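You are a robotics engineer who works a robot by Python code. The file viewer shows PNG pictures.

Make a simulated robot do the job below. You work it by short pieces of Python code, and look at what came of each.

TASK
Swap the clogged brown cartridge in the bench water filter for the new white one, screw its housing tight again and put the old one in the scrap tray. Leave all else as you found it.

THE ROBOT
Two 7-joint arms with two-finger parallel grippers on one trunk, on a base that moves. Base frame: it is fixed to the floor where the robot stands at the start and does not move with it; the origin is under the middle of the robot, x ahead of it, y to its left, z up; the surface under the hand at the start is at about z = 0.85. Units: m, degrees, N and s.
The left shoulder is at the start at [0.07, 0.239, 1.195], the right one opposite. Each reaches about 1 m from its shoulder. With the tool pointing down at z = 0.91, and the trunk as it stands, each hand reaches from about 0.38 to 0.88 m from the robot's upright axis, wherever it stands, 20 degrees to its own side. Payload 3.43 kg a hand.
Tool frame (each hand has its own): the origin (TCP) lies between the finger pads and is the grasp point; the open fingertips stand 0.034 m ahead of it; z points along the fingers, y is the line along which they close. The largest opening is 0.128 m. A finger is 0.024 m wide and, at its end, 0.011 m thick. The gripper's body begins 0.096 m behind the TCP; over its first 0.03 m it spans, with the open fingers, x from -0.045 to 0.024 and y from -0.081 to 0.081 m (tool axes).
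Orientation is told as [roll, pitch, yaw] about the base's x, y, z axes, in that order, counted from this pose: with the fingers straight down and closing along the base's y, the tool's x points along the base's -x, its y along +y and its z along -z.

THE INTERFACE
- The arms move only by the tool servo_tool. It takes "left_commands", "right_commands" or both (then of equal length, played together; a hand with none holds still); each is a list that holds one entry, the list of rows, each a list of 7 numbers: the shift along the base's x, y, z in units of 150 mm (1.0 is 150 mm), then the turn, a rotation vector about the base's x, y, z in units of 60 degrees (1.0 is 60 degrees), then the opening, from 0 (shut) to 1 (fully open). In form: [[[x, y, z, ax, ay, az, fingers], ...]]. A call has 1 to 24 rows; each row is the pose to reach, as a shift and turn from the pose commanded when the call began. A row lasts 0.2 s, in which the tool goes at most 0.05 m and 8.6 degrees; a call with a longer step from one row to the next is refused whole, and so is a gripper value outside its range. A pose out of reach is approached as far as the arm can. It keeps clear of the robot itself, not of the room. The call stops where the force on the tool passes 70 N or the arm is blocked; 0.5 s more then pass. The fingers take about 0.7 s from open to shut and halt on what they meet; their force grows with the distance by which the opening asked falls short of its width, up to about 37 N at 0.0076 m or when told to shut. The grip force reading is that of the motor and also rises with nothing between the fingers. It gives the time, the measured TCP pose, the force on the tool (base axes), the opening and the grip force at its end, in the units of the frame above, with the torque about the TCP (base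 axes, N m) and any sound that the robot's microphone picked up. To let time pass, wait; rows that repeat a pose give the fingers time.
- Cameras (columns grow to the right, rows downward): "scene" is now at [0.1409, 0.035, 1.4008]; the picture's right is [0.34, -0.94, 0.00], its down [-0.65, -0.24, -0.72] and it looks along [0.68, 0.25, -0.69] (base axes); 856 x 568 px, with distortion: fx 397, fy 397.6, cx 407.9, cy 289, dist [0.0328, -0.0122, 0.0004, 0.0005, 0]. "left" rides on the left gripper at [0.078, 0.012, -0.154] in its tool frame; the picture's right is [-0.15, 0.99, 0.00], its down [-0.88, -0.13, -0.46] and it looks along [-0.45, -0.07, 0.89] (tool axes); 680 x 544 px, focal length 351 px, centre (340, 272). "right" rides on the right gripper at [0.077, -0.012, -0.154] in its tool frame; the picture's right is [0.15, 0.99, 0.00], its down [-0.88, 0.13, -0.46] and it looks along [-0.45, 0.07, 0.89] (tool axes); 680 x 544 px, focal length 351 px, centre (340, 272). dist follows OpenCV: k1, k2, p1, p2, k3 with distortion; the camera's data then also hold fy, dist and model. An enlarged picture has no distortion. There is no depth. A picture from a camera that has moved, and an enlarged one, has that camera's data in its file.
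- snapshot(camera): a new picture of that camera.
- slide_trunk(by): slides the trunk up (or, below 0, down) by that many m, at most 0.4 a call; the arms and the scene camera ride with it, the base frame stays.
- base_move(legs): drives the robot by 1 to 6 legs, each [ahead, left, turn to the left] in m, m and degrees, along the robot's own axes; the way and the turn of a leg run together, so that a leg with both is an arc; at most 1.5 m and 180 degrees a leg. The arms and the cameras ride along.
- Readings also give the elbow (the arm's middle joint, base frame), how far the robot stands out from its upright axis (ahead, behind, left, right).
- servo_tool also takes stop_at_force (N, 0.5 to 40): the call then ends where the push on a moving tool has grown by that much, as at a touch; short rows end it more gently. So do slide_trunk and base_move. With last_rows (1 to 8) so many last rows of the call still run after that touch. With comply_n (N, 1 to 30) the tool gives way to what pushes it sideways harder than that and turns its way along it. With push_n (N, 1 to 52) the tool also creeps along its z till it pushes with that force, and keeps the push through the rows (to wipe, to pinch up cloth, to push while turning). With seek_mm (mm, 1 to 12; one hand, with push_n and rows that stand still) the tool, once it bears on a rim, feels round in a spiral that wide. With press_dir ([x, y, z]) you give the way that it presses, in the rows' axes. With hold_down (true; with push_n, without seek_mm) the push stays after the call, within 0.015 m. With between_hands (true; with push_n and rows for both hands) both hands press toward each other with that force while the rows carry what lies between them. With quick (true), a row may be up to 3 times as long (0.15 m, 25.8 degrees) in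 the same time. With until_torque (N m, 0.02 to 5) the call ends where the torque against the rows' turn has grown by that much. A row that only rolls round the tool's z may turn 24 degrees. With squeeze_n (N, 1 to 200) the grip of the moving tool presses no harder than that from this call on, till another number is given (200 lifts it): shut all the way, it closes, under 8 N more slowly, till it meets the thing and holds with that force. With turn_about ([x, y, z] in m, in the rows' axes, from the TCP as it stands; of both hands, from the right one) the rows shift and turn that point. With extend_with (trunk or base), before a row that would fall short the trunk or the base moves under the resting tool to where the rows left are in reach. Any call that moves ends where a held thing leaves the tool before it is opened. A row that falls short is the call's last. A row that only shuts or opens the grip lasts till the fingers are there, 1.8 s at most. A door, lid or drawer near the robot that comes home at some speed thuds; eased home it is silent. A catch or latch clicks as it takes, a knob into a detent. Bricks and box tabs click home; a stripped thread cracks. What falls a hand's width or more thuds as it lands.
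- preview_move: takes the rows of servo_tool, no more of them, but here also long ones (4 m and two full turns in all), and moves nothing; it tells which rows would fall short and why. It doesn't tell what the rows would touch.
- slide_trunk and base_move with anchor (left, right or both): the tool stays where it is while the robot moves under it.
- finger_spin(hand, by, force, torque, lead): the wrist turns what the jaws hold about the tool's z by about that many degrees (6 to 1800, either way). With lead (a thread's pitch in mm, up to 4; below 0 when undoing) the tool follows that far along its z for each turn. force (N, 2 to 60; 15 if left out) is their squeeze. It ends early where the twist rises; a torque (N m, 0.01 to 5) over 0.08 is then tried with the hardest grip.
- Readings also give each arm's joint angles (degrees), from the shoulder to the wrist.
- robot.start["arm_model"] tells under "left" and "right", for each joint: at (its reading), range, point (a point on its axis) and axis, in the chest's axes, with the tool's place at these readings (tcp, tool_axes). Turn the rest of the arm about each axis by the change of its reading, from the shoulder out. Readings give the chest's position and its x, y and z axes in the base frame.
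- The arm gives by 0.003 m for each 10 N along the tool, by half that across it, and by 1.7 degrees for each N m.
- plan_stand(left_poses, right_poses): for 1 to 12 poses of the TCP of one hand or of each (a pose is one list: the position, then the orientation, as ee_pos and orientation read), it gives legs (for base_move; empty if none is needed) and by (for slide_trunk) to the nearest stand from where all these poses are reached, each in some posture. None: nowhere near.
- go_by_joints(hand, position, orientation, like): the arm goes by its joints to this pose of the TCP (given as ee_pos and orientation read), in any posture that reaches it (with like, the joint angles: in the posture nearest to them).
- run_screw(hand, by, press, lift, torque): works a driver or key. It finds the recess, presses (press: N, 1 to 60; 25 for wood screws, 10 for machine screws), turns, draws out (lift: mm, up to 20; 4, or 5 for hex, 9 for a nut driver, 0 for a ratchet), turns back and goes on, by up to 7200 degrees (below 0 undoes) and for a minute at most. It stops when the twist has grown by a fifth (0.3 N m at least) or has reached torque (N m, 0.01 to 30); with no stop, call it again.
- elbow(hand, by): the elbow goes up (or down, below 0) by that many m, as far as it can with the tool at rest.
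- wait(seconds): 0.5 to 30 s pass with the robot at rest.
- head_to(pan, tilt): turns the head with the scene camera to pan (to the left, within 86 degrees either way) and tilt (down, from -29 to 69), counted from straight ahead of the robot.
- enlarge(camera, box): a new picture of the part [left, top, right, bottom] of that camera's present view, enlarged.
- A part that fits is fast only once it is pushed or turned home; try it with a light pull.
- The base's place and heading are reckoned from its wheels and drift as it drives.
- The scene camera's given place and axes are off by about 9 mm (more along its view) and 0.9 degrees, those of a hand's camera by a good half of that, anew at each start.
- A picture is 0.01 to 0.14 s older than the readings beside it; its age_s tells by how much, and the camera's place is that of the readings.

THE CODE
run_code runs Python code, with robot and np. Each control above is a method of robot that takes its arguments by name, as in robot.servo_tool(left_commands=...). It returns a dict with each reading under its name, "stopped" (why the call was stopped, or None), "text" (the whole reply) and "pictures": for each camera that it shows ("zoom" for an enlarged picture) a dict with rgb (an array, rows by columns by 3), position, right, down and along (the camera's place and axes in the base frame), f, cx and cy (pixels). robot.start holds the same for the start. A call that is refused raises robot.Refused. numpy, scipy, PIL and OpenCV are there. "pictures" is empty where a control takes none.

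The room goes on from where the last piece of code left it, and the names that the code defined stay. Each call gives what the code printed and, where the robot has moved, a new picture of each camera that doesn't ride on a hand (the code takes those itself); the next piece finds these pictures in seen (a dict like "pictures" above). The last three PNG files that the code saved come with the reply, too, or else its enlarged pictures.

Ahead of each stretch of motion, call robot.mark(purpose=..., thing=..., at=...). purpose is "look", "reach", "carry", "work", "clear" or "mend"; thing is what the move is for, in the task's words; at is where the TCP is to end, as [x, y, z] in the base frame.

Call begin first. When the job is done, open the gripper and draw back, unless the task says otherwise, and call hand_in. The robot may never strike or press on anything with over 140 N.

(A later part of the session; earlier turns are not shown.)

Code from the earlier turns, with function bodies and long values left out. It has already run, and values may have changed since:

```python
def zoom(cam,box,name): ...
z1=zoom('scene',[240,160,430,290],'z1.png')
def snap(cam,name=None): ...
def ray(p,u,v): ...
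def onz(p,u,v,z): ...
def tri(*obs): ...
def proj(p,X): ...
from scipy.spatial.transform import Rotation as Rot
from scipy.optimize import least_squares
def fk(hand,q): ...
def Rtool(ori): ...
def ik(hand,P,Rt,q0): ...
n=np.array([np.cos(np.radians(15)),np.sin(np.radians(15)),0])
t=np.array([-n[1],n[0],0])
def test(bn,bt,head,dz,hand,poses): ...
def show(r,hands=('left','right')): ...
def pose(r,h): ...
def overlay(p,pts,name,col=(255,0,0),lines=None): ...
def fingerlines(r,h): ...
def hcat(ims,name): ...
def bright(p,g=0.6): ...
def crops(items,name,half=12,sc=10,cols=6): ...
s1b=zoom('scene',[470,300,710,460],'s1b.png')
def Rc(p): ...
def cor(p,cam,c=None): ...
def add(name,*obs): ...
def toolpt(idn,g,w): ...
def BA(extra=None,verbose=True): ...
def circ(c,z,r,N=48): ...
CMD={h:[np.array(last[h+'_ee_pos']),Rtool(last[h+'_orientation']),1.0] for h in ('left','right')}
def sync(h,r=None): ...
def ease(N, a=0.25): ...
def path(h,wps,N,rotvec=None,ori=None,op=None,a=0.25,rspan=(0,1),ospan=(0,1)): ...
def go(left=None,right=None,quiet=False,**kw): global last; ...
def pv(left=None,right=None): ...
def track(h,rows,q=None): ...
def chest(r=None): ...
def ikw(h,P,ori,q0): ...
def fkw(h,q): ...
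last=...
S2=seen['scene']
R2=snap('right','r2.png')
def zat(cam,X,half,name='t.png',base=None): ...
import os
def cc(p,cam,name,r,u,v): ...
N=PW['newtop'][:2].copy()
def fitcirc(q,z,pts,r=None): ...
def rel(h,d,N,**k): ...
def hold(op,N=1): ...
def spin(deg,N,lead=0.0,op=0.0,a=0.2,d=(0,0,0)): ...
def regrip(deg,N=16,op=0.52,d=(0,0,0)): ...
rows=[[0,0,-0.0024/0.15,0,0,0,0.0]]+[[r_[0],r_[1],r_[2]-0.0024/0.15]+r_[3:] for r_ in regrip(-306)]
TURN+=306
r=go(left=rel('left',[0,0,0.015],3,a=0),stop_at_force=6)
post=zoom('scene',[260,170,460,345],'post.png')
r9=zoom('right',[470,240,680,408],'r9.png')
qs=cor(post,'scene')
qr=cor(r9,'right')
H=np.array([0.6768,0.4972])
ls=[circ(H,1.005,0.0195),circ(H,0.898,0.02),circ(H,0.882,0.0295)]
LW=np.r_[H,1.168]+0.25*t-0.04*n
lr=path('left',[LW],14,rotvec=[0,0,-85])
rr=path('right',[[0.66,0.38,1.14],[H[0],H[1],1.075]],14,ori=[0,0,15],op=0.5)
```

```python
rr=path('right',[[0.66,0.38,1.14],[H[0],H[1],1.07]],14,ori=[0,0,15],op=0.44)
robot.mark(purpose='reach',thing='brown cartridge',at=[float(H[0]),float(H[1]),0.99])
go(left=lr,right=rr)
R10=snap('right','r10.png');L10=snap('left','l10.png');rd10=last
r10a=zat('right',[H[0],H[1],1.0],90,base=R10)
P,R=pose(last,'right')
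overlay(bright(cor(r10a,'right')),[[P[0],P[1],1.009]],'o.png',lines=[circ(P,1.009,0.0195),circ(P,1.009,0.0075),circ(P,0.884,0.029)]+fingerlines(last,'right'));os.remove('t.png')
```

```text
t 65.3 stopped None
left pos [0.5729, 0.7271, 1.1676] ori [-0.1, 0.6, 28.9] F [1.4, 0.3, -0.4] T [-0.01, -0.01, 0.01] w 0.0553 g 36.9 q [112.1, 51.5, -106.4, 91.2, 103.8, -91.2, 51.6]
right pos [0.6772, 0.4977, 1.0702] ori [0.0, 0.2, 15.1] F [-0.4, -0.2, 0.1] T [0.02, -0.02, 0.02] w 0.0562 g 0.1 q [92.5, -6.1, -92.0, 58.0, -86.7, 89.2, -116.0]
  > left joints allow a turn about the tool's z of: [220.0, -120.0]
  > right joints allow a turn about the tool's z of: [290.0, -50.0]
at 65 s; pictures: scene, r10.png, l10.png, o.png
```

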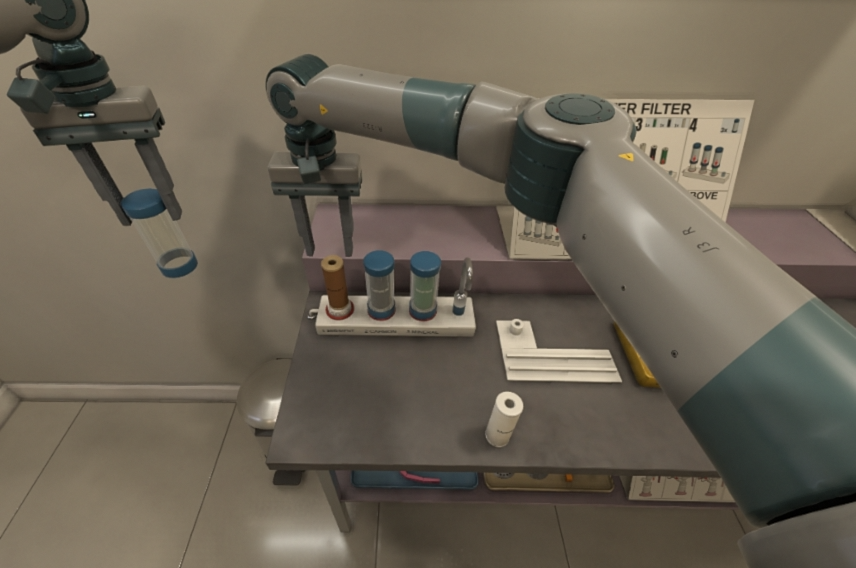

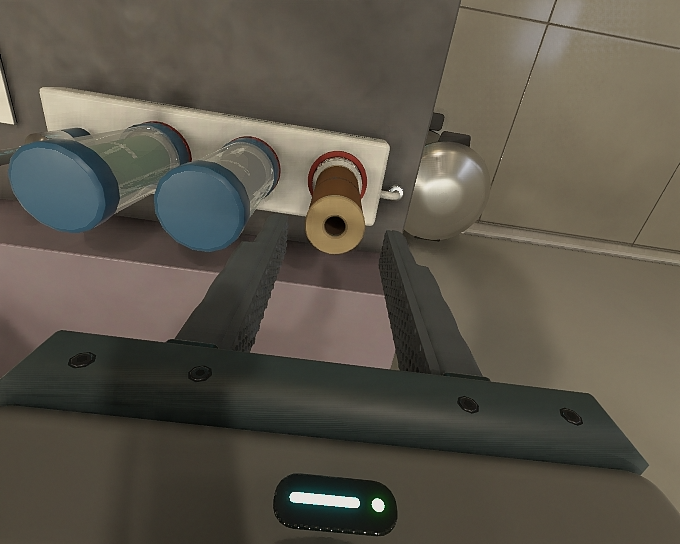

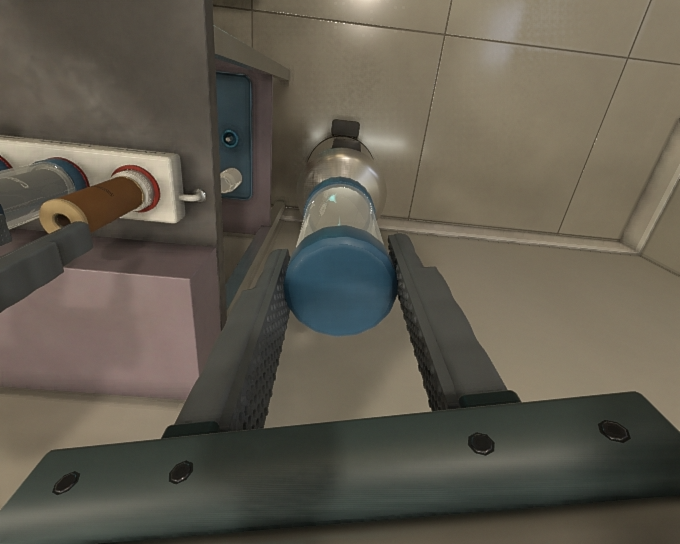

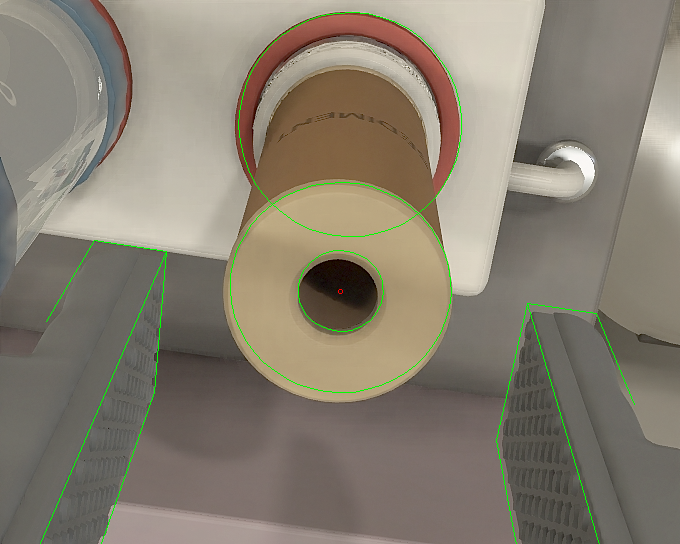

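```python
go(right=rel('right',[0.0003,-0.0003,-0.081],7))
r11a=zoom('right',[250,190,430,334],'r11a.png')
go(right=hold(0,2),squeeze_n=25)
rdOld=last;CMDold=[CMD['right'][0].copy(),CMD['right'][1].copy()]
r11b=zoom('right',[250,190,430,334],'r11b.png');R11=snap('right')
l11=zoom('left',[40,130,200,258],'l11.png')
s11=zoom('scene',[290,235,410,340],'t.png');os.remove('t.png')
```

```text
t 67.1 stopped None
right pos [0.678, 0.4992, 0.9895] ori [0.0, 0.2, 15.1] F [-0.4, 0.8, 0.7] T [0.02, -0.01, 0.0] w 0.0562 g 0.1 q [86.5, -6.6, -95.3, 56.7, -90.4, 83.9, -116.6]
  > right joints allow a turn about the tool's z of: [290.0, -50.0]
t 68.2 stopped None
right pos [0.678, 0.4973, 0.9902] ori [0.0, 0.3, 15.1] F [-0.5, 0.4, 1.0] T [-0.04, 0.02, 0.03] w 0.0395 g 22.0 q [86.4, -6.8, -95.3, 56.1, -90.2, 84.0, -117.0]
  > right joints allow a turn about the tool's z of: [290.0, -50.0]
at 68 s; pictures: scene, r11a.png, r11b.png, l11.png
```

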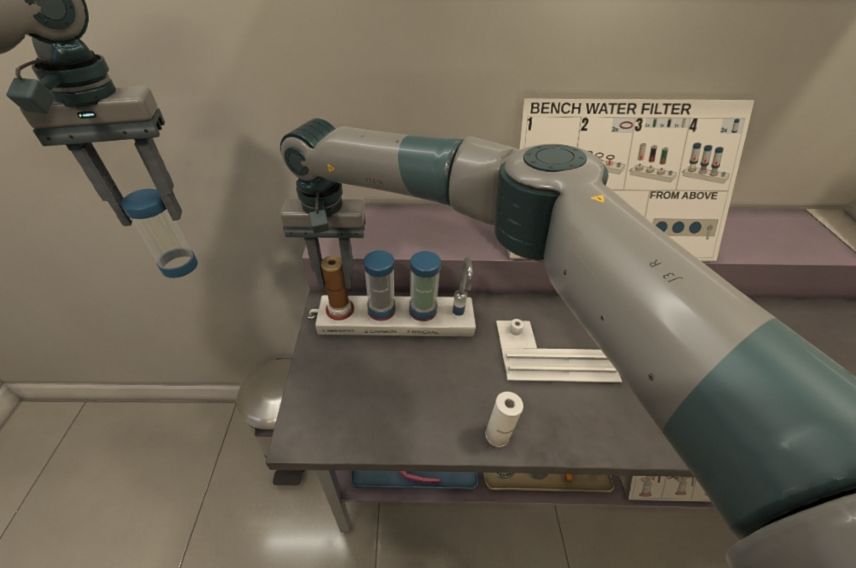

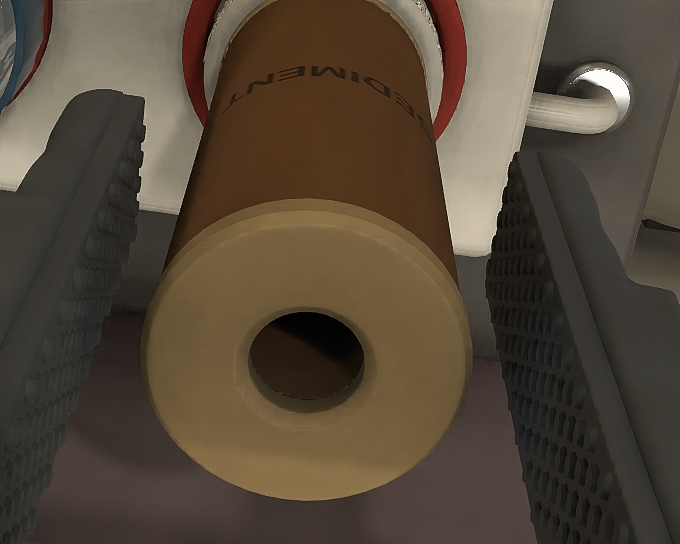

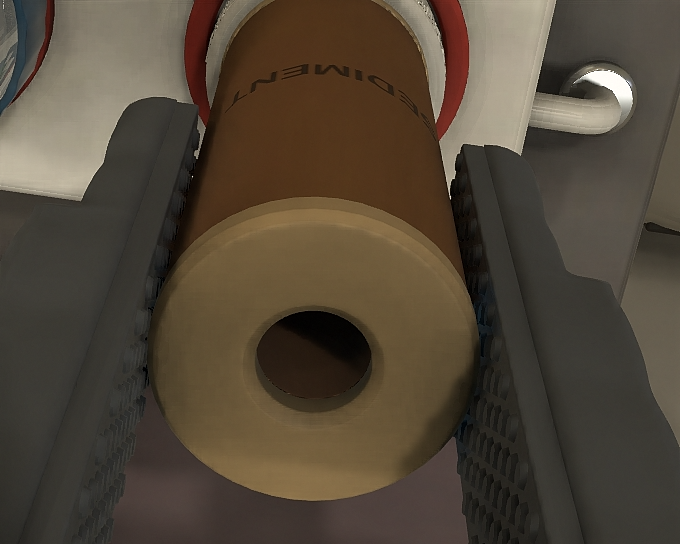

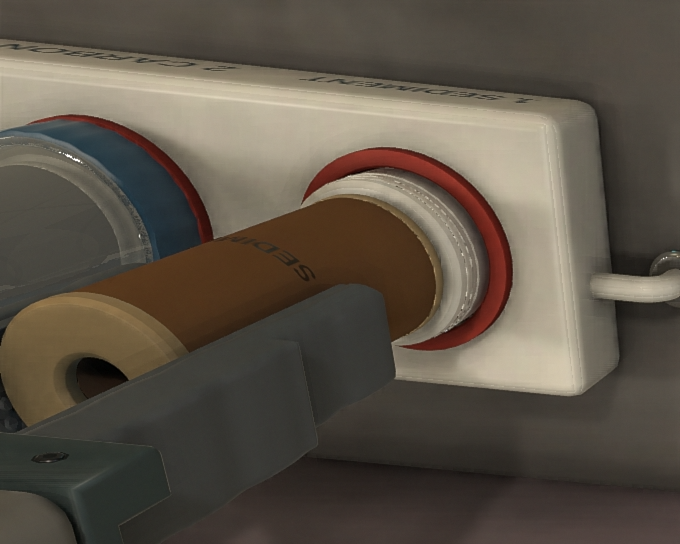

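```python
robot.mark(purpose='work',thing='brown cartridge',at=[0.678,0.497,1.03])
r=go(right=rel('right',[0,0,0.04],4,a=0),stop_at_force=8)
l12=zoom('left',[40,130,200,258],'l12.png')
s12=zoom('scene',[290,235,410,340],'s12.png')
```

```text
t 70.5 stopped None
right pos [0.6773, 0.499, 1.0291] ori [0.0, 0.3, 15.1] F [-0.7, 0.0, -1.3] T [0.01, 0.05, 0.04] w 0.0395 g 21.7 q [89.5, -6.4, -93.7, 57.4, -88.5, 86.7, -116.3]
  > right joints allow a turn about the tool's z of: [290.0, -50.0]
at 70 s; pictures: scene, l12.png, s12.png
```

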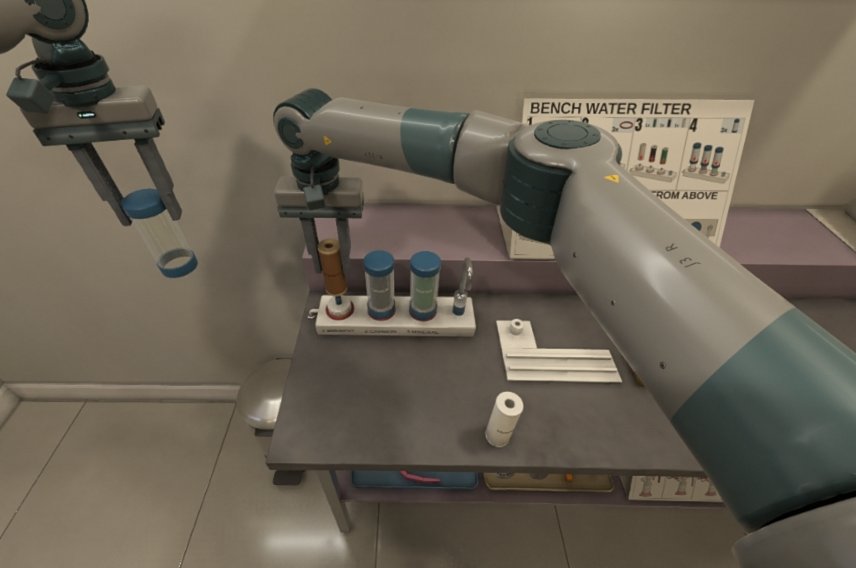

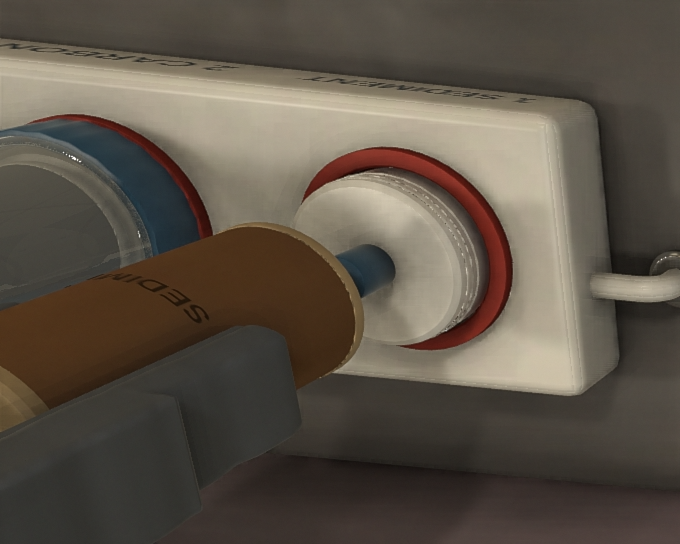

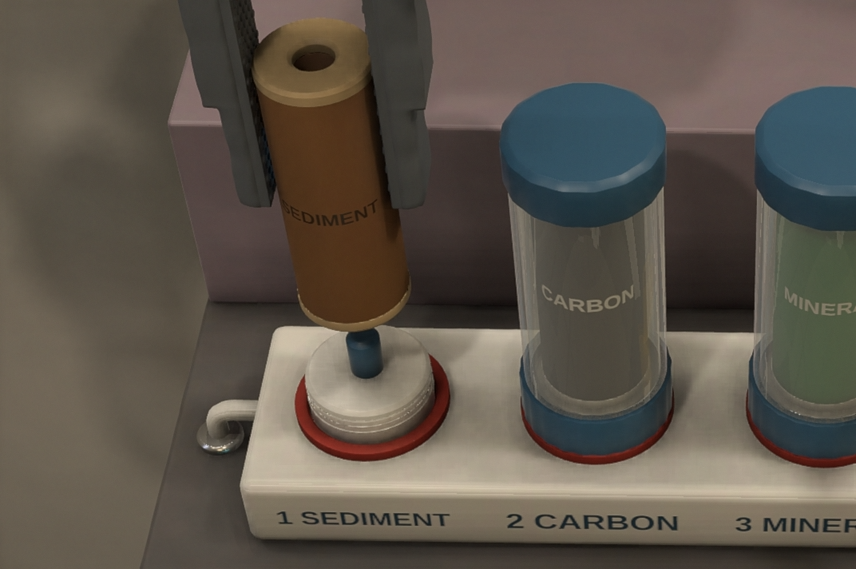

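```python
qa=cor(s1b,'scene');qb=cor(R2,'right')
cs=[tri((qa,*a_),(qb,*b_)) for a_,b_ in [((634,274),(134,118)),((826,278),(34,105)),((535,43),(132,240)),((699,49),(56,228))]]
for c in cs: print(c)
TR=np.mean([c[0] for c in cs],0);print(TR)
print('faucet top',tri((cor(z1,'scene'),688,103),(cor(S2,'scene'),467,258)))
P0=CMD['right'][0];H3=np.r_[H,0]
rr=path('right',[H3+[0,0,1.10]-0.005*n,H3+[0,0,1.15]-0.04*t-0.03*n,H3+[0,0,1.16]-0.30*t-0.06*n,[TR[0]-0.01,TR[1]+0.04,1.07],[TR[0],TR[1],0.965]],24,a=0.18)
pv(right=rr)
for e in rr: p=P0+np.array(e[:3])*.15;print(round((p-H3)@n,3),round((p-H3)@t,3),round(p[2],3))
```

```text
(array([ 0.6651, -0.0749,  0.8979]), [0.0068, 0.0068])
(array([ 0.7011, -0.1821,  0.8848]), [0.0003, 0.0003])
(array([ 0.8279, -0.0542,  0.884 ]), [0.0013, 0.0013])
(array([ 0.8516, -0.1491,  0.8832]), [0.0013, 0.0013])
[ 0.7615 -0.1151  0.8875]
faucet top (array([0.7155, 0.2581, 1.0483]), [0.0014, 0.0014])
every row is in reach
0.0 -0.0 1.034
-0.0 -0.0 1.05
-0.002 -0.0 1.074
-0.006 -0.0 1.104
-0.021 -0.021 1.139
-0.033 -0.053 1.151
-0.04 -0.088 1.154
-0.045 -0.128 1.157
-0.049 -0.171 1.158
-0.053 -0.214 1.159
-0.056 -0.258 1.16
-0.06 -0.299 1.16
-0.063 -0.34 1.158
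-0.067 -0.385 1.151
-0.069 -0.429 1.14
-0.072 -0.472 1.127
-0.074 -0.512 1.11
-0.075 -0.545 1.091
-0.076 -0.571 1.071
-0.076 -0.589 1.044
-0.077 -0.602 1.012
-0.077 -0.609 0.986
-0.077 -0.612 0.97
-0.077 -0.613 0.965
at 70 s; pictures: scene
```

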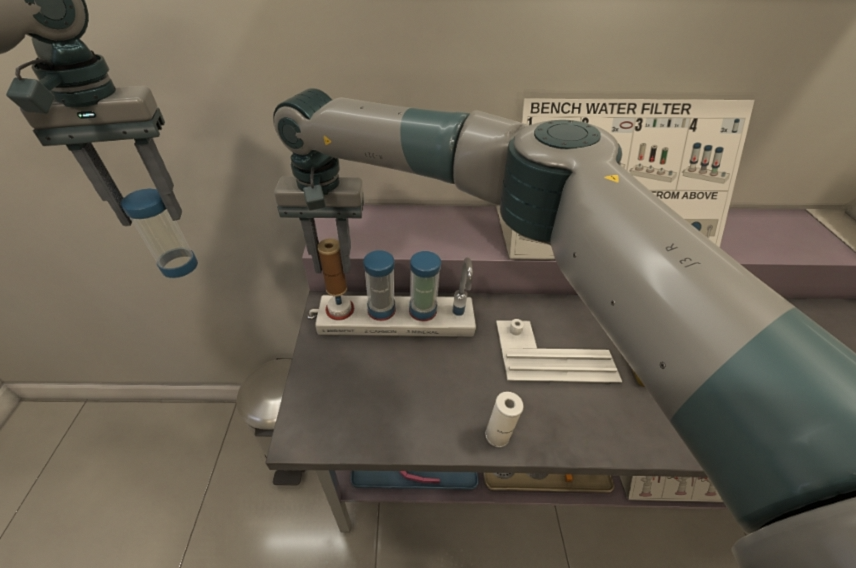

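```python
TR=np.array([0.7645,-0.118])
rr=path('right',[H3+[0,0,1.105]-0.005*n,H3+[0,0,1.16]-0.04*t-0.03*n,H3+[0,0,1.17]-0.30*t-0.06*n,[TR[0]-0.01,TR[1]+0.04,1.07],[TR[0],TR[1],0.958]],24,a=0.14)
print(max(np.linalg.norm(np.diff(np.array(rr)[:,:3],axis=0),axis=1))*.15)
robot.mark(purpose='carry',thing='brown cartridge to the scrap tray',at=[0.7645,-0.118,0.942])
r=go(right=rr)
if not r['stopped']:
    go(right=rel('right',[0,0,-0.024],6,a=0),stop_at_force=3)
R13=snap('right','r13.png')
```

```text
0.045379685280808824
t 76.4 stopped None
right pos [0.7651, -0.1162, 0.9591] ori [0.0, 0.3, 15.1] F [0.7, 0.3, -1.0] T [-0.02, 0.02, 0.0] w 0.0395 g 21.1 q [82.2, 63.6, -93.5, 90.3, -93.6, 79.6, -152.9]
  > right joints allow a turn about the tool's z of: [320.0, -20.0]
t 78.4 stopped stopped in row 6 (right hand): the force on the tool changed by as much as was asked; the commanded pose now lies on the row's line, as far along as the tool got
right pos [0.7661, -0.1166, 0.9401] ori [0.1, 0.3, 15.1] F [-0.6, 0.0, 0.4] T [0.02, 0.04, -0.01] w 0.0395 g 21.4 q [80.3, 63.2, -93.7, 89.4, -94.3, 77.7, -153.3]
  > right joints allow a turn about the tool's z of: [320.0, -20.0]
  > stopped in row 6 (right hand): the force on the tool changed by as much as was asked; the commanded pose now lies on the row's line, as far along as the tool got
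at 78 s; pictures: scene, r13.png
```

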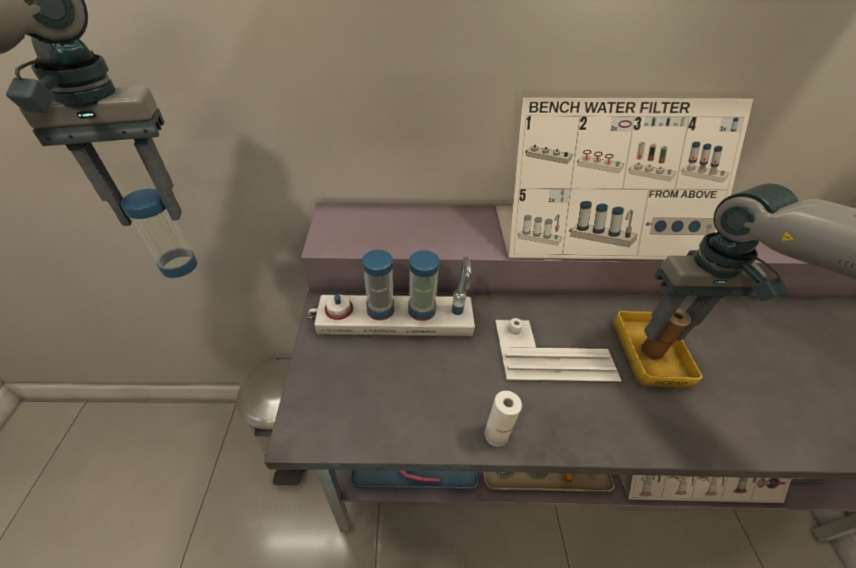

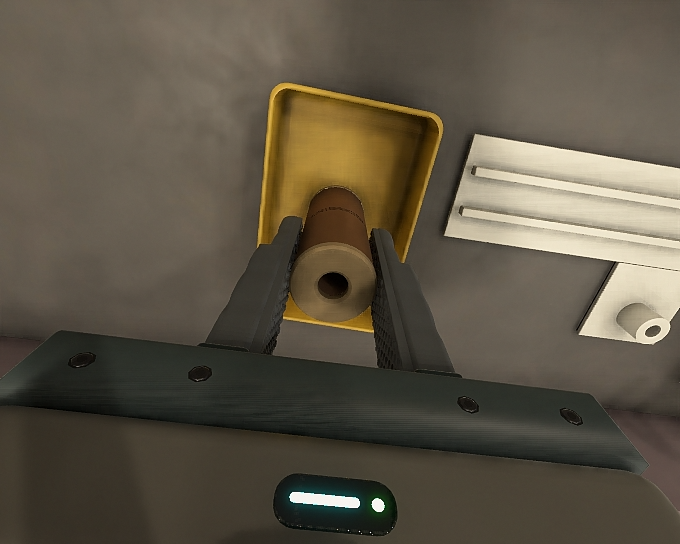

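```python
robot.mark(purpose='clear',thing='brown cartridge',at=[0.766,-0.117,1.02])
go(right=hold(0.48,2),quiet=True)
P0=CMD['right'][0]
rr=path('right',[P0+[0,0,0.07],[0.73,-0.08,1.045],[0.56,0.105,1.045],[N[0],N[1],1.018]],17,ori=[0,0,15],op=0.48)
pv(right=rr)
robot.mark(purpose='reach',thing='new white cartridge',at=[float(N[0]),float(N[1]),0.939])
go(right=rr)
R14=snap('right');rd14=last
r14a=zat('right',[N[0],N[1],0.95],90,base=R14)
P,R=pose(last,'right')
overlay(bright(cor(r14a,'right')),[[P[0],P[1],0.9577]],'o.png',lines=[circ(P,0.9577,0.0195),circ(P,0.9577,0.0075),circ(P,0.851,0.0205)]+fingerlines(last,'right'));os.remove('t.png')
l14=zoom('left',[70,130,200,234],'l14.png');s14=zoom('scene',[295,270,395,340],'s14.png')
```

```text
every row is in reach
t 83.8 stopped None
right pos [0.5143, 0.1512, 1.0163] ori [-0.1, 0.2, 14.6] F [0.6, 0.5, 0.2] T [0.02, 0.01, -0.03] w 0.0615 g 0.0 q [86.4, 41.9, -92.5, 135.0, -95.4, 88.4, -86.3]
  > right joints allow a turn about the tool's z of: [260.0, -80.0]
at 84 s; pictures: scene, o.png, l14.png, s14.png
```

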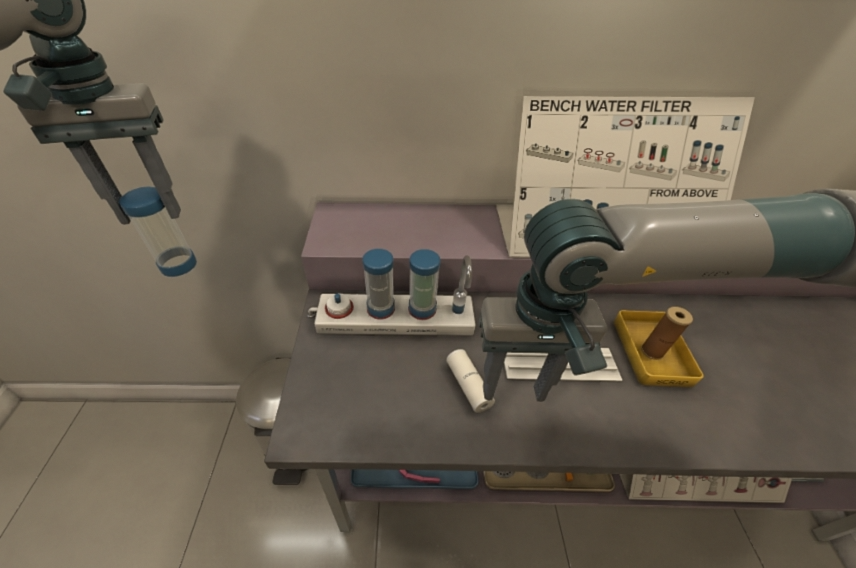

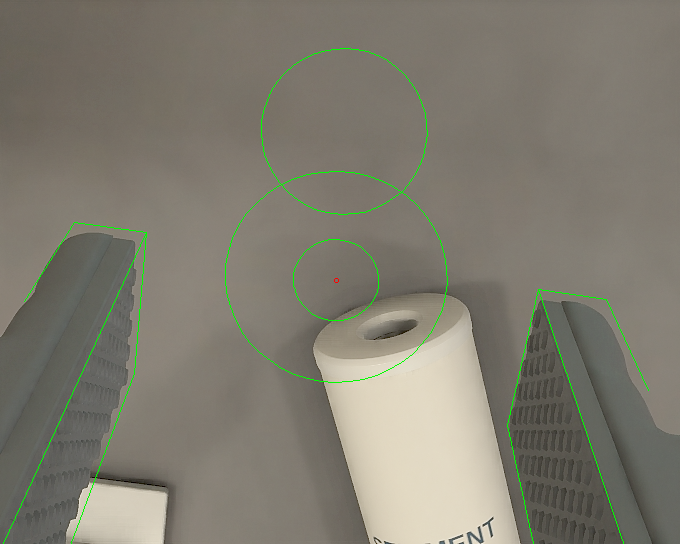

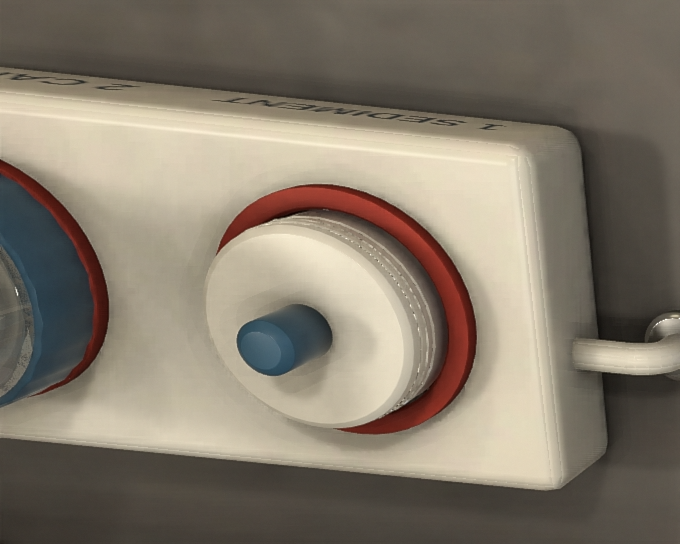

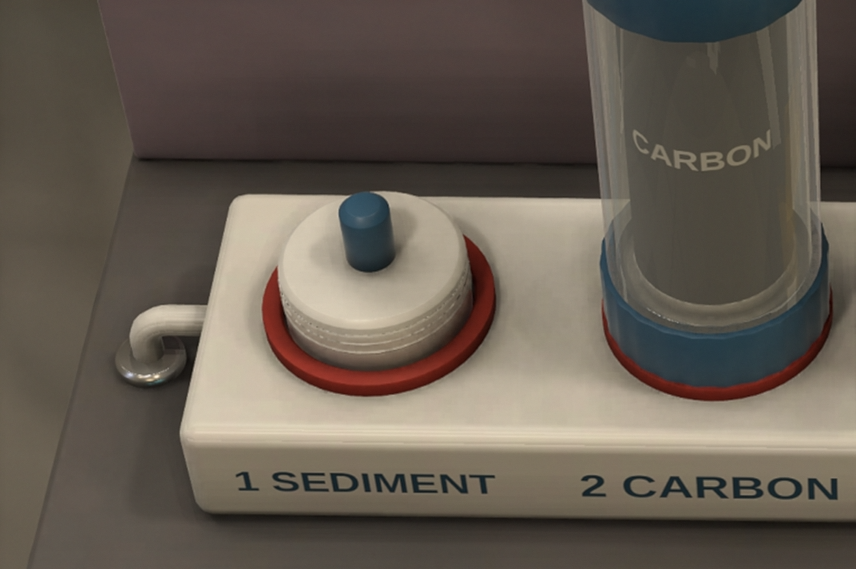

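```python
print(last['text'])
S15=snap('scene');R15=snap('right','r15.png')
s15=zoom('scene',[410,325,560,425],'s15.png')
r15=zoom('right',[280,190,480,350],'r15a.png')
print(np.abs(S15['rgb'].astype(int)-seen['scene']['rgb'].astype(int))[330:420,430:510].mean())
```

```text
clock: 83.8
left_ee_pos: [0.5724, 0.7263, 1.1668]
left_orientation: [-0.1, 0.6, 28.9]
left_contact_force: [0.6, -0.2, -0.3]
left_torque: [-0.01, -0.04, 0.04]
left_gripper_width: 0.0553
left_grip_force: 37.2
left_joint angles: [112.3, 51.6, -106.3, 90.8, 104.0, -91.4, 51.3]
left_elbow: [0.2482, 0.8228, 1.3915]
right_ee_pos: [0.5143, 0.1512, 1.0163]
right_orientation: [-0.1, 0.2, 14.6]
right_contact_force: [0.6, 0.5, 0.2]
right_torque: [0.02, 0.01, -0.03]
right_gripper_width: 0.0615
right_grip_force: 0.0
right_joint angles: [86.4, 41.9, -92.5, 135.0, -95.4, 88.4, -86.3]
right_elbow: [0.5831, -0.1795, 1.2665]
right joints allow a turn about the tool's z of: [260.0, -80.0]
trunk travel left (down, up): [-0.773, 0.167]
robot x, y, heading: [0.0592, 0.1997, 15.0]
stands out: [0.69, 0.299, 0.637, 0.571]
chest position: [0.0633, 0.2006, 1.2905]
chest axes: [[0.9658, 0.2593, -0.0041], [-0.2593, 0.9658, -0.0006], [0.0038, 0.0016, 1.0]]
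head pan, tilt: [-0.1, 45.0]
0.7987962962962963
at 84 s; pictures: r15.png, s15.png, r15a.png
```

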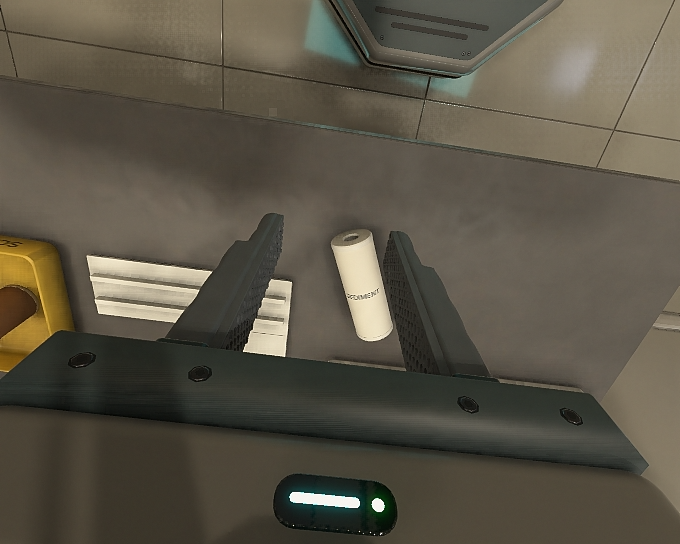

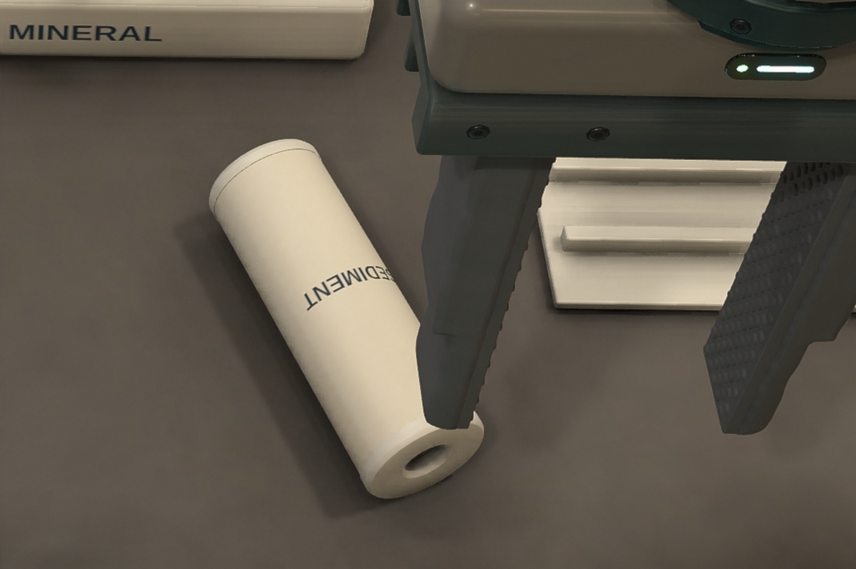

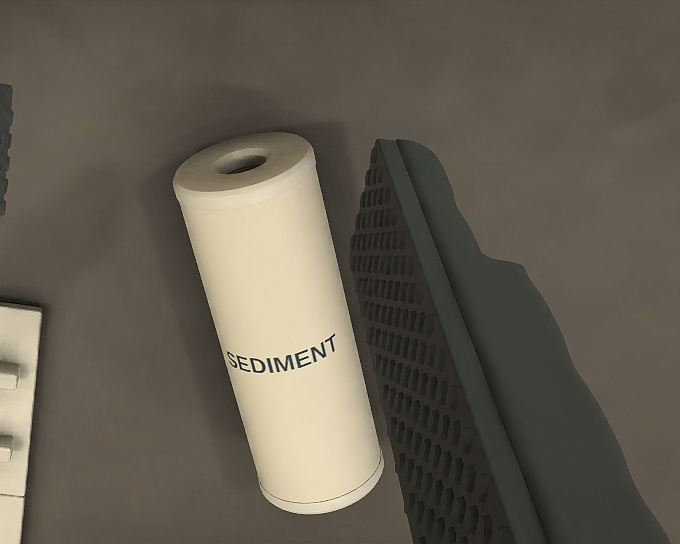

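```python
qs=cor(s15,'scene');qr=cor(r15,'right')
print('near hole',tri((qs,428,461),(qr,242,163)))
def cyl(c,az,L=0.108,r=0.0205,z=0.8705):
    d=np.array([np.cos(az),np.sin(az),0]);e=np.array([-d[1],d[0],0]);up=np.array([0,0,1.]);a_=np.linspace(0,2*np.pi,49)
    c=np.array([c[0],c[1],z])
    return [c+d*l+r*(np.outer(np.cos(a_),e)+np.outer(np.sin(a_),up)) for l in (0,L)]
def dist_line(q,u,v,c,d):
    o,w=ray(q,u,v);m=np.cross(w,d);m/=np.linalg.norm(m);return abs((o-c)@m)
sil=[(qs,215,218),(qs,360,472),(qs,323,163),(qs,419,322),(qr,180,210),(qr,258,478),(qr,316,172),(qr,381,447)]
def f(x):
    c=x[:3];d=np.array([np.cos(x[3]),np.sin(x[3]),0])
    res=[(dist_line(q,u,v,c,d)-0.0199)*1000 for q,u,v in sil]
    for q,u,v in ((qs,428,461),(qr,242,163)): res+=list((proj(q,c+d*0.001)-(u,v))/4)
    return res+[(x[2]-0.8705)*1000]
so=least_squares(f,[0.53,0.18,0.87,0.8]);print(so.x,np.degrees(so.x[3]),so.fun)
CT=so.x[:3];AZ=so.x[3]
hcat([overlay(qs,[CT],'t.png',lines=cyl(CT,AZ,z=CT[2])),overlay(qr,[CT],'t.png',lines=cyl(CT,AZ,z=CT[2]))],'o.png');os.remove('t.png')
print('spigot',tri((cor(s14,'scene'),363,207),(cor(l14,'left'),259,349)),'boss',tri((cor(s14,'scene'),371,253),(cor(l14,'left'),305,330)))
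```

```text
near hole (array([0.5506, 0.1793, 0.8666]), [0.0006, 0.0006])
[0.5486 0.1783 0.8696 0.6581] 37.70607813744785 [ 0.5745  0.2629 -0.523  -1.1002  0.5093  0.7541 -0.7657 -0.5398  0.2931
 -0.7847  0.0422 -0.5432 -0.9276]
spigot (array([0.6778, 0.4975, 0.9194]), [0.0001, 0.0001]) boss (array([0.6781, 0.4979, 0.9019]), [0.0005, 0.0005])
at 84 s; pictures: o.png
```

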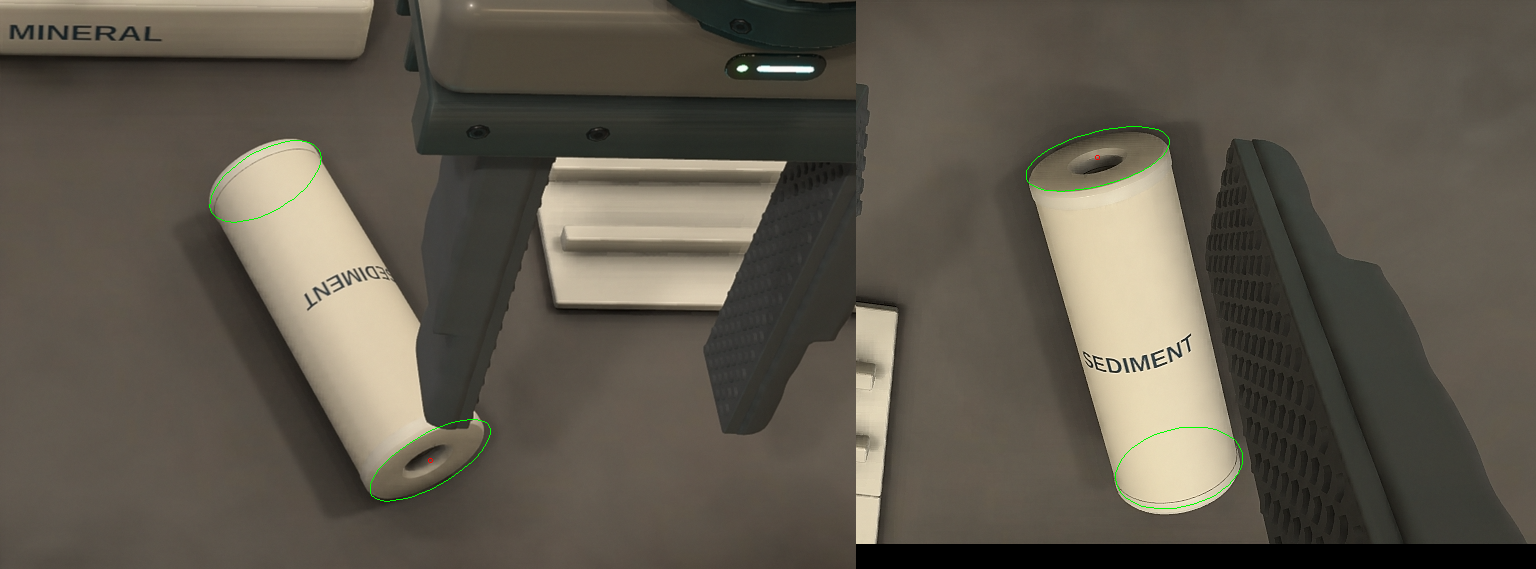

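```python
PHI=57.;AZd=37.7;d=np.array([np.cos(np.radians(AZd)),np.sin(np.radians(AZd)),0]);UP=np.array([0,0,1.])
CT=np.array([0.549,0.1786,0.870]);LEN=0.109
oriP=[0,-PHI,AZd];RP=Rtool(oriP);print(RP)
cross=CT+0.031*d;TP=cross-RP[:,2]*(0.012/np.cos(np.radians(PHI)));print('TCP pick',TP)
bot_t=RP.T@(CT+LEN*d-TP);top_t=RP.T@(CT-TP);print(bot_t,top_t)
SP=np.array([0.6778,0.4976,0.9015])
def boxpts(x,y,z,k=5): return np.array(np.meshgrid(np.linspace(*x,k),np.linspace(*y,2*k),np.linspace(*z,k))).reshape(3,-1).T
def handpts(w):
    return dict(fing=np.r_[boxpts((-.012,.012),(w/2,w/2+.011),(0,.034)),boxpts((-.012,.012),(-w/2-.011,-w/2),(0,.034)),boxpts((-.012,.012),(w/2,w/2+.017),(-.096,0)),boxpts((-.012,.012),(-w/2-.017,-w/2),(-.096,0))],
      body=np.r_[boxpts((-.045,.024),(-.081,.081),(-.126,-.096)),boxpts((-.05,.045),(-.07,.07),(-.16,-.126)),boxpts((-.055,.055),(-.055,.055),(-.29,-.16))],
      cam=boxpts((.05,.11),(-.04,.02),(-.2,-.135)))
def clear_(X):
    out=[]
    nn=X@n;tt=X@t
    out.append(np.min(np.hypot(np.maximum(0,0.49-nn),np.maximum(0,X[:,2]-0.85))+np.where((nn>0.49)&(X[:,2]<0.85),X[:,2]-0.85,0)))
    o=9
    for c,r_,zt in ((H3-0.085*t,0.029,1.021),(H3-0.17*t,0.029,1.021),(np.array([0.7155,0.258,0]),0.04,1.05)):
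        o=min(o,np.min(np.hypot(np.maximum(0,np.linalg.norm(X[:,:2]-c[:2],axis=1)-r_),np.maximum(0,X[:,2]-zt))))
    return out+[o]
def report(P,R,w,cart=False):
    hp=handpts(w)
    if cart:
        ax=(top_t-bot_t)/LEN;e1=np.array([0,1.,0]);e2=np.cross(ax,e1)
        hp['cart']=np.array([bot_t+ax*l+0.0205*(np.cos(a_)*e1+np.sin(a_)*e2) for l in np.linspace(0,LEN,6) for a_ in np.linspace(0,6.28,12)])
    return {k:np.round(clear_(P+v@R.T),3).tolist() for k,v in hp.items()}
print('pick',report(TP,RP,0.06))
for yaw in (-75,-95,-115):
    RS=Rtool([0,90-PHI,yaw]);TS=SP-RS@bot_t;print(yaw,TS,RS@(top_t-bot_t),report(TS,RS,0.056))
    print(ikw('right',TS,[0,90-PHI,yaw],[90,0,-90,70,-90,80,-20]))
pre=TP+0.035*UP-0.02*d
rr=path('right',[pre+0.06*UP-0.01*d,pre],14,ori=oriP,op=0.48)
pv(right=rr)
def poses(h,rows): return [(CMD[h][0]+np.array(e[:3])*.15,Rot.from_rotvec(np.radians(np.array(e[3:6])*60)).as_matrix()@CMD[h][1]) for e in rows]
track('right',rr)
for P_,R_ in poses('right',rr)[1::2]: print(P_,report(P_,R_,0.06))
```

```text
[[-0.4309 -0.6115  0.6636]
 [-0.3331  0.7912  0.5129]
 [-0.8387 -0.     -0.5446]]
TCP pick [0.5589 0.1863 0.882 ]
[-0.0425 -0.      0.0874] [ 0.0169  0.     -0.004 ]
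pick {'fing': [0.003, 0.093], 'body': [0.063, 0.184], 'cam': [0.047, 0.268]}
-75 [0.6809 0.486  0.998 ] [ 0.    -0.     0.109] {'fing': [0.113, 0.02], 'body': [0.204, 0.033], 'cam': [0.288, 0.118]}
(array([ 76.5734,  11.1995, -81.9724,  73.7684, -87.2411,  62.78  ,
       -32.4336]), np.float64(0.0007111069379356572))
-95 [0.6768 0.4856 0.998 ] [ 0.    -0.     0.109] {'fing': [0.113, 0.011], 'body': [0.204, 0.033], 'cam': [0.288, 0.118]}
(array([  76.8046,   13.5553,  -84.5053,   84.6979, -103.3408,   58.1927,
          0.5061]), np.float64(0.0017913389770681572))
-115 [0.6727 0.4867 0.998 ] [ 0.    -0.     0.109] {'fing': [0.113, 0.003], 'body': [0.204, 0.034], 'cam': [0.288, 0.118]}
(array([  73.118 ,   12.1043,  -80.8624,   91.3503, -122.2212,   66.5288,
         29.643 ]), np.float64(0.002888698083808851))
right hand would fall short: row 7, 8, 9, 10, 11, 12, 13, 14 (row 7: joint 4 at its end (1 is at the shoulder); short by 0.009 m and 6.0 degrees; another posture of the arm reaches the last pose; with extend_with the robot looks for a place from which the rows are in reach)
[ 86.  42. -93. 134. -96.  88. -87.] 0.0
[  86.   42.  -93.  136. -100.   88.  -87.] 0.0
[  85.   42.  -94.  137. -105.   87.  -87.] 0.0
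[  83.   42.  -95.  140. -113.   87.  -86.] 0.0
[  76.   43.  -89.  141. -121.   90.  -89.] 4.2
[  63.   43.  -78.  141. -129.   96.  -97.] 14.4
[  52.   42.  -69.  141. -138.   98. -106.] 23.7
[  43.   42.  -64.  141. -148.   95. -114.] 30.3
[  33.   42.  -58.  141. -158.   90. -122.] 33.1
[  15.   37.  -38.  141. -161.   85. -141.] 34.3
[  -4.   21.  -16.  141. -161.   79. -169.] 31.8
[  -7.   24.  -16.  141. -161.   71. -169.] 29.3
[  -8.   25.  -16.  141. -161.   67. -169.] 29.3
[  -9.   26.  -16.  141. -161.   66. -169.] 29.6
[0.5183 0.1546 1.0133] {'fing': [0.128, 0.164], 'body': [0.257, 0.152], 'cam': [0.295, 0.255]}
[0.5268 0.1614 0.9989] {'fing': [0.112, 0.151], 'body': [0.235, 0.156], 'cam': [0.266, 0.258]}
[0.5342 0.1672 0.9807] {'fing': [0.093, 0.14], 'body': [0.206, 0.163], 'cam': [0.223, 0.264]}
[0.5384 0.1704 0.9615] {'fing': [0.075, 0.13], 'body': [0.174, 0.175], 'cam': [0.178, 0.274]}
[0.5416 0.1729 0.9412] {'fing': [0.057, 0.12], 'body': [0.14, 0.188], 'cam': [0.131, 0.283]}
[0.543  0.1739 0.9233] {'fing': [0.043, 0.114], 'body': [0.11, 0.2], 'cam': [0.093, 0.287]}
[0.5431 0.174  0.917 ] {'fing': [0.038, 0.113], 'body': [0.099, 0.204], 'cam': [0.081, 0.288]}
at 84 s; pictures: scene
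```

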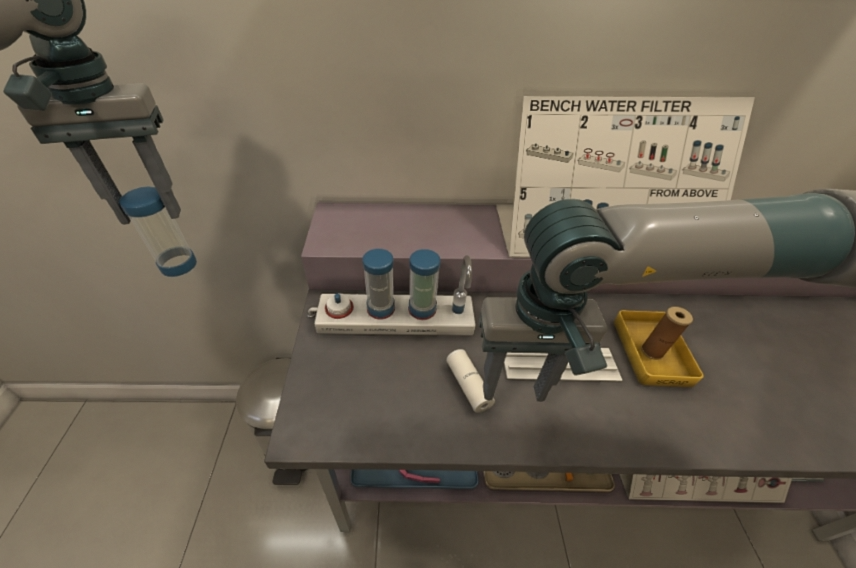

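```python
print(fkw('right',last['right_joint angles'])[2][1])
def trackP(h,Ps,dz=0,q=None,every=1):
    q=np.array(last[h+'_joint angles']) if q is None else q
    B,Rb=chest();B=B+[0,0,dz]
    for i,(P,R) in enumerate(Ps):
        q,er=ik(h,Rb.T@(P-B),Rb.T@R,q)
        if i%every==0 or i==len(Ps)-1: print(np.round(q),round(er,1),'elbow',np.round(Rb@fk(h,q)[2][3]+B,2))
    return q
from scipy.spatial.transform import Slerp
def lin(Pa,Ra,Pb,Rb_,N):
    sl=Slerp([0,1],Rot.from_matrix([Ra,Rb_]));return [(Pa+(Pb-Pa)*x,sl(x).as_matrix()) for x in np.linspace(0,1,N)]
RS=Rtool([0,90-PHI,-75]);TS=SP-RS@bot_t
for dz in (0.08,0.13):
    print('dz',dz)
    q=trackP('right',lin(CMD['right'][0]+[0,0,dz],CMD['right'][1],TP,RP,13),dz,every=3)
    print('carry')
    q=trackP('right',lin(TP,RP,TP+[0,0,0.08],RP,3)+lin(TP+[0,0,0.08],RP,TS+[0,0,0.05],RS,19),dz,q,every=3)
```

```text
[ 0.1899 -0.0164  1.2904]
dz 0.08
[ 86.  41. -93. 134. -95.  88. -87.] 0.0 elbow [ 0.59 -0.18  1.35]
[  79.   43.  -98.  140. -121.   85.  -86.] 0.0 elbow [ 0.58 -0.19  1.3 ]
[  70.   44. -104.  141. -150.   82.  -87.] 0.0 elbow [ 0.56 -0.2   1.25]
[  -5.   20.  -16.  135. -161.   79. -169.] 34.1 elbow [ 0.22 -0.15  0.96]
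[ -10.   29.  -23.  123. -161.   44. -169.] 44.6 elbow [ 0.21 -0.22  0.99]
carry
[ -10.   29.  -23.  123. -161.   44. -169.] 44.6 elbow [ 0.21 -0.22  0.99]
[  -8.   27.  -19.  135. -161.   60. -169.] 34.9 elbow [ 0.22 -0.2   0.98]
[  50.   41.  -82.  132. -161.   78.  -93.] 40.7 elbow [ 0.52 -0.19  1.15]
[  71.   31. -102.  126. -153.   77.  -58.] 0.0 elbow [ 0.59 -0.11  1.24]
[  71.   26.  -92.  115. -134.   74.  -51.] 0.0 elbow [ 0.59 -0.07  1.24]
[  70.   21.  -84.  101. -119.   73.  -45.] 0.0 elbow [ 0.6  -0.04  1.23]
[  69.   15.  -77.   87. -107.   71.  -40.] 0.0 elbow [0.59 0.01 1.22]
[ 67.   9. -70.  72. -98.  70. -35.] 0.0 elbow [0.59 0.05 1.22]
dz 0.13
[ 86.  41. -93. 134. -95.  88. -87.] 0.0 elbow [ 0.59 -0.18  1.4 ]
[  78.   43.  -99.  139. -123.   85.  -86.] 0.0 elbow [ 0.58 -0.19  1.34]
[  67.   44. -106.  138. -154.   80.  -87.] 0.0 elbow [ 0.55 -0.2   1.28]
[  -7.   21.  -18.  129. -161.   72. -169.] 37.7 elbow [ 0.21 -0.16  1.02]
[  -9.   30.  -26.  114. -161.   36. -169.] 49.0 elbow [ 0.21 -0.22  1.04]
carry
[  -9.   30.  -26.  114. -161.   36. -169.] 49.0 elbow [ 0.21 -0.22  1.04]
[  -9.   28.  -22.  127. -161.   50. -169.] 41.4 elbow [ 0.21 -0.21  1.04]
[  -5.    7.  -11.  126. -161.   73. -169.] 50.4 elbow [ 0.2  -0.06  0.99]
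[  72.   29. -112.  121. -159.   71.  -51.] 0.0 elbow [ 0.59 -0.1   1.29]
[  73.   25. -102.  111. -138.   66.  -45.] 0.0 elbow [ 0.6  -0.06  1.29]
[  72.   21.  -94.   98. -120.   63.  -43.] 0.0 elbow [ 0.6  -0.03  1.29]
[  70.   15.  -86.   84. -105.   62.  -41.] 0.0 elbow [0.59 0.01 1.28]
[ 68.   9. -79.  69. -93.  61. -38.] 0.0 elbow [0.59 0.05 1.27]
at 84 s; pictures: none, as the robot has not moved
```

```python
def Rlean(az,lean,roll): return Rtool([0,-lean,az])@Rot.from_euler('z',roll,degrees=True).as_matrix()
def torows(h,Ps,op):
    out=[];prev=np.zeros(3)
    for P,R in Ps:
        rv=Rot.from_matrix(R@CMD[h][1].T).as_rotvec();a_=np.linalg.norm(rv)
        if a_>1e-6:
            alt=rv-rv/a_*2*np.pi
            if np.linalg.norm(alt-prev)<np.linalg.norm(rv-prev): rv=alt
        prev=rv
        out.append(list(map(float,np.r_[(P-CMD[h][0])/.15,np.degrees(rv)/60,op])))
    return out
def design(phi,az,sc=0.033):
    RP=Rlean(AZd,phi,0);c_,s_=np.cos(np.radians(phi)),np.sin(np.radians(phi))
    zt=0.8535+0.034*c_+0.012*s_
    TP=CT+sc*d-RP[:,2]*((zt-CT[2])/c_)
    bt=RP.T@(CT+LEN*d-TP);tt=RP.T@(CT-TP)
    RS=Rlean(az,90-phi,180);TS=SP-RS@bt
    return RP,TP,bt,tt,RS,TS
for phi in (20,26,32):
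  for az in (5,15,25):
    RP,TP,bot_t,top_t,RS,TS=design(phi,az)
    Ps=[(TP+[0,0,0.04],RP),(TP,RP),(TP+[0,0,0.08],RP)]
    A=TP+[0,0,0.08];Bq=TS+[0,0,0.05]-0.08*n
    for x in np.linspace(0,1,9)[1:]: Ps.append((A+(Bq-A)*x+[0,0,0.05*np.sin(np.pi*x)],Rlean(AZd+(az-AZd)*x,phi+(90-2*phi)*x,180*x)))
    Ps+=[(TS+[0,0,0.04],RS),(TS,RS),(TS-0.09*RS[:,2],RS)]
    print(phi,az,RS@(top_t-bot_t),report(TS,RS,0.054));pv(right=torows('right',Ps,0.48))
```

```text
20 5 [ 0.    -0.     0.109] {'fing': [0.112, 0.017], 'body': [0.125, 0.088], 'cam': [0.228, 0.14]}
every row is in reach
20 15 [ 0.    -0.     0.109] {'fing': [0.112, 0.015], 'body': [0.125, 0.074], 'cam': [0.228, 0.128]}
every row is in reach
20 25 [ 0.    -0.     0.109] {'fing': [0.112, 0.011], 'body': [0.125, 0.06], 'cam': [0.228, 0.116]}
every row is in reach
26 5 [ 0.    -0.     0.109] {'fing': [0.111, 0.017], 'body': [0.139, 0.085], 'cam': [0.241, 0.137]}
every row is in reach
26 15 [ 0.    -0.     0.109] {'fing': [0.111, 0.014], 'body': [0.139, 0.072], 'cam': [0.241, 0.127]}
every row is in reach
26 25 [ 0.    -0.     0.109] {'fing': [0.111, 0.011], 'body': [0.139, 0.058], 'cam': [0.241, 0.116]}
every row is in reach
32 5 [ 0.    -0.     0.109] {'fing': [0.111, 0.017], 'body': [0.152, 0.082], 'cam': [0.253, 0.135]}
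every row is in reach
32 15 [ 0.    -0.     0.109] {'fing': [0.111, 0.014], 'body': [0.152, 0.07], 'cam': [0.253, 0.126]}
every row is in reach
32 25 [ 0.    -0.     0.109] {'fing': [0.111, 0.011], 'body': [0.152, 0.057], 'cam': [0.253, 0.116]}
every row is in reach
at 84 s; pictures: scene
```

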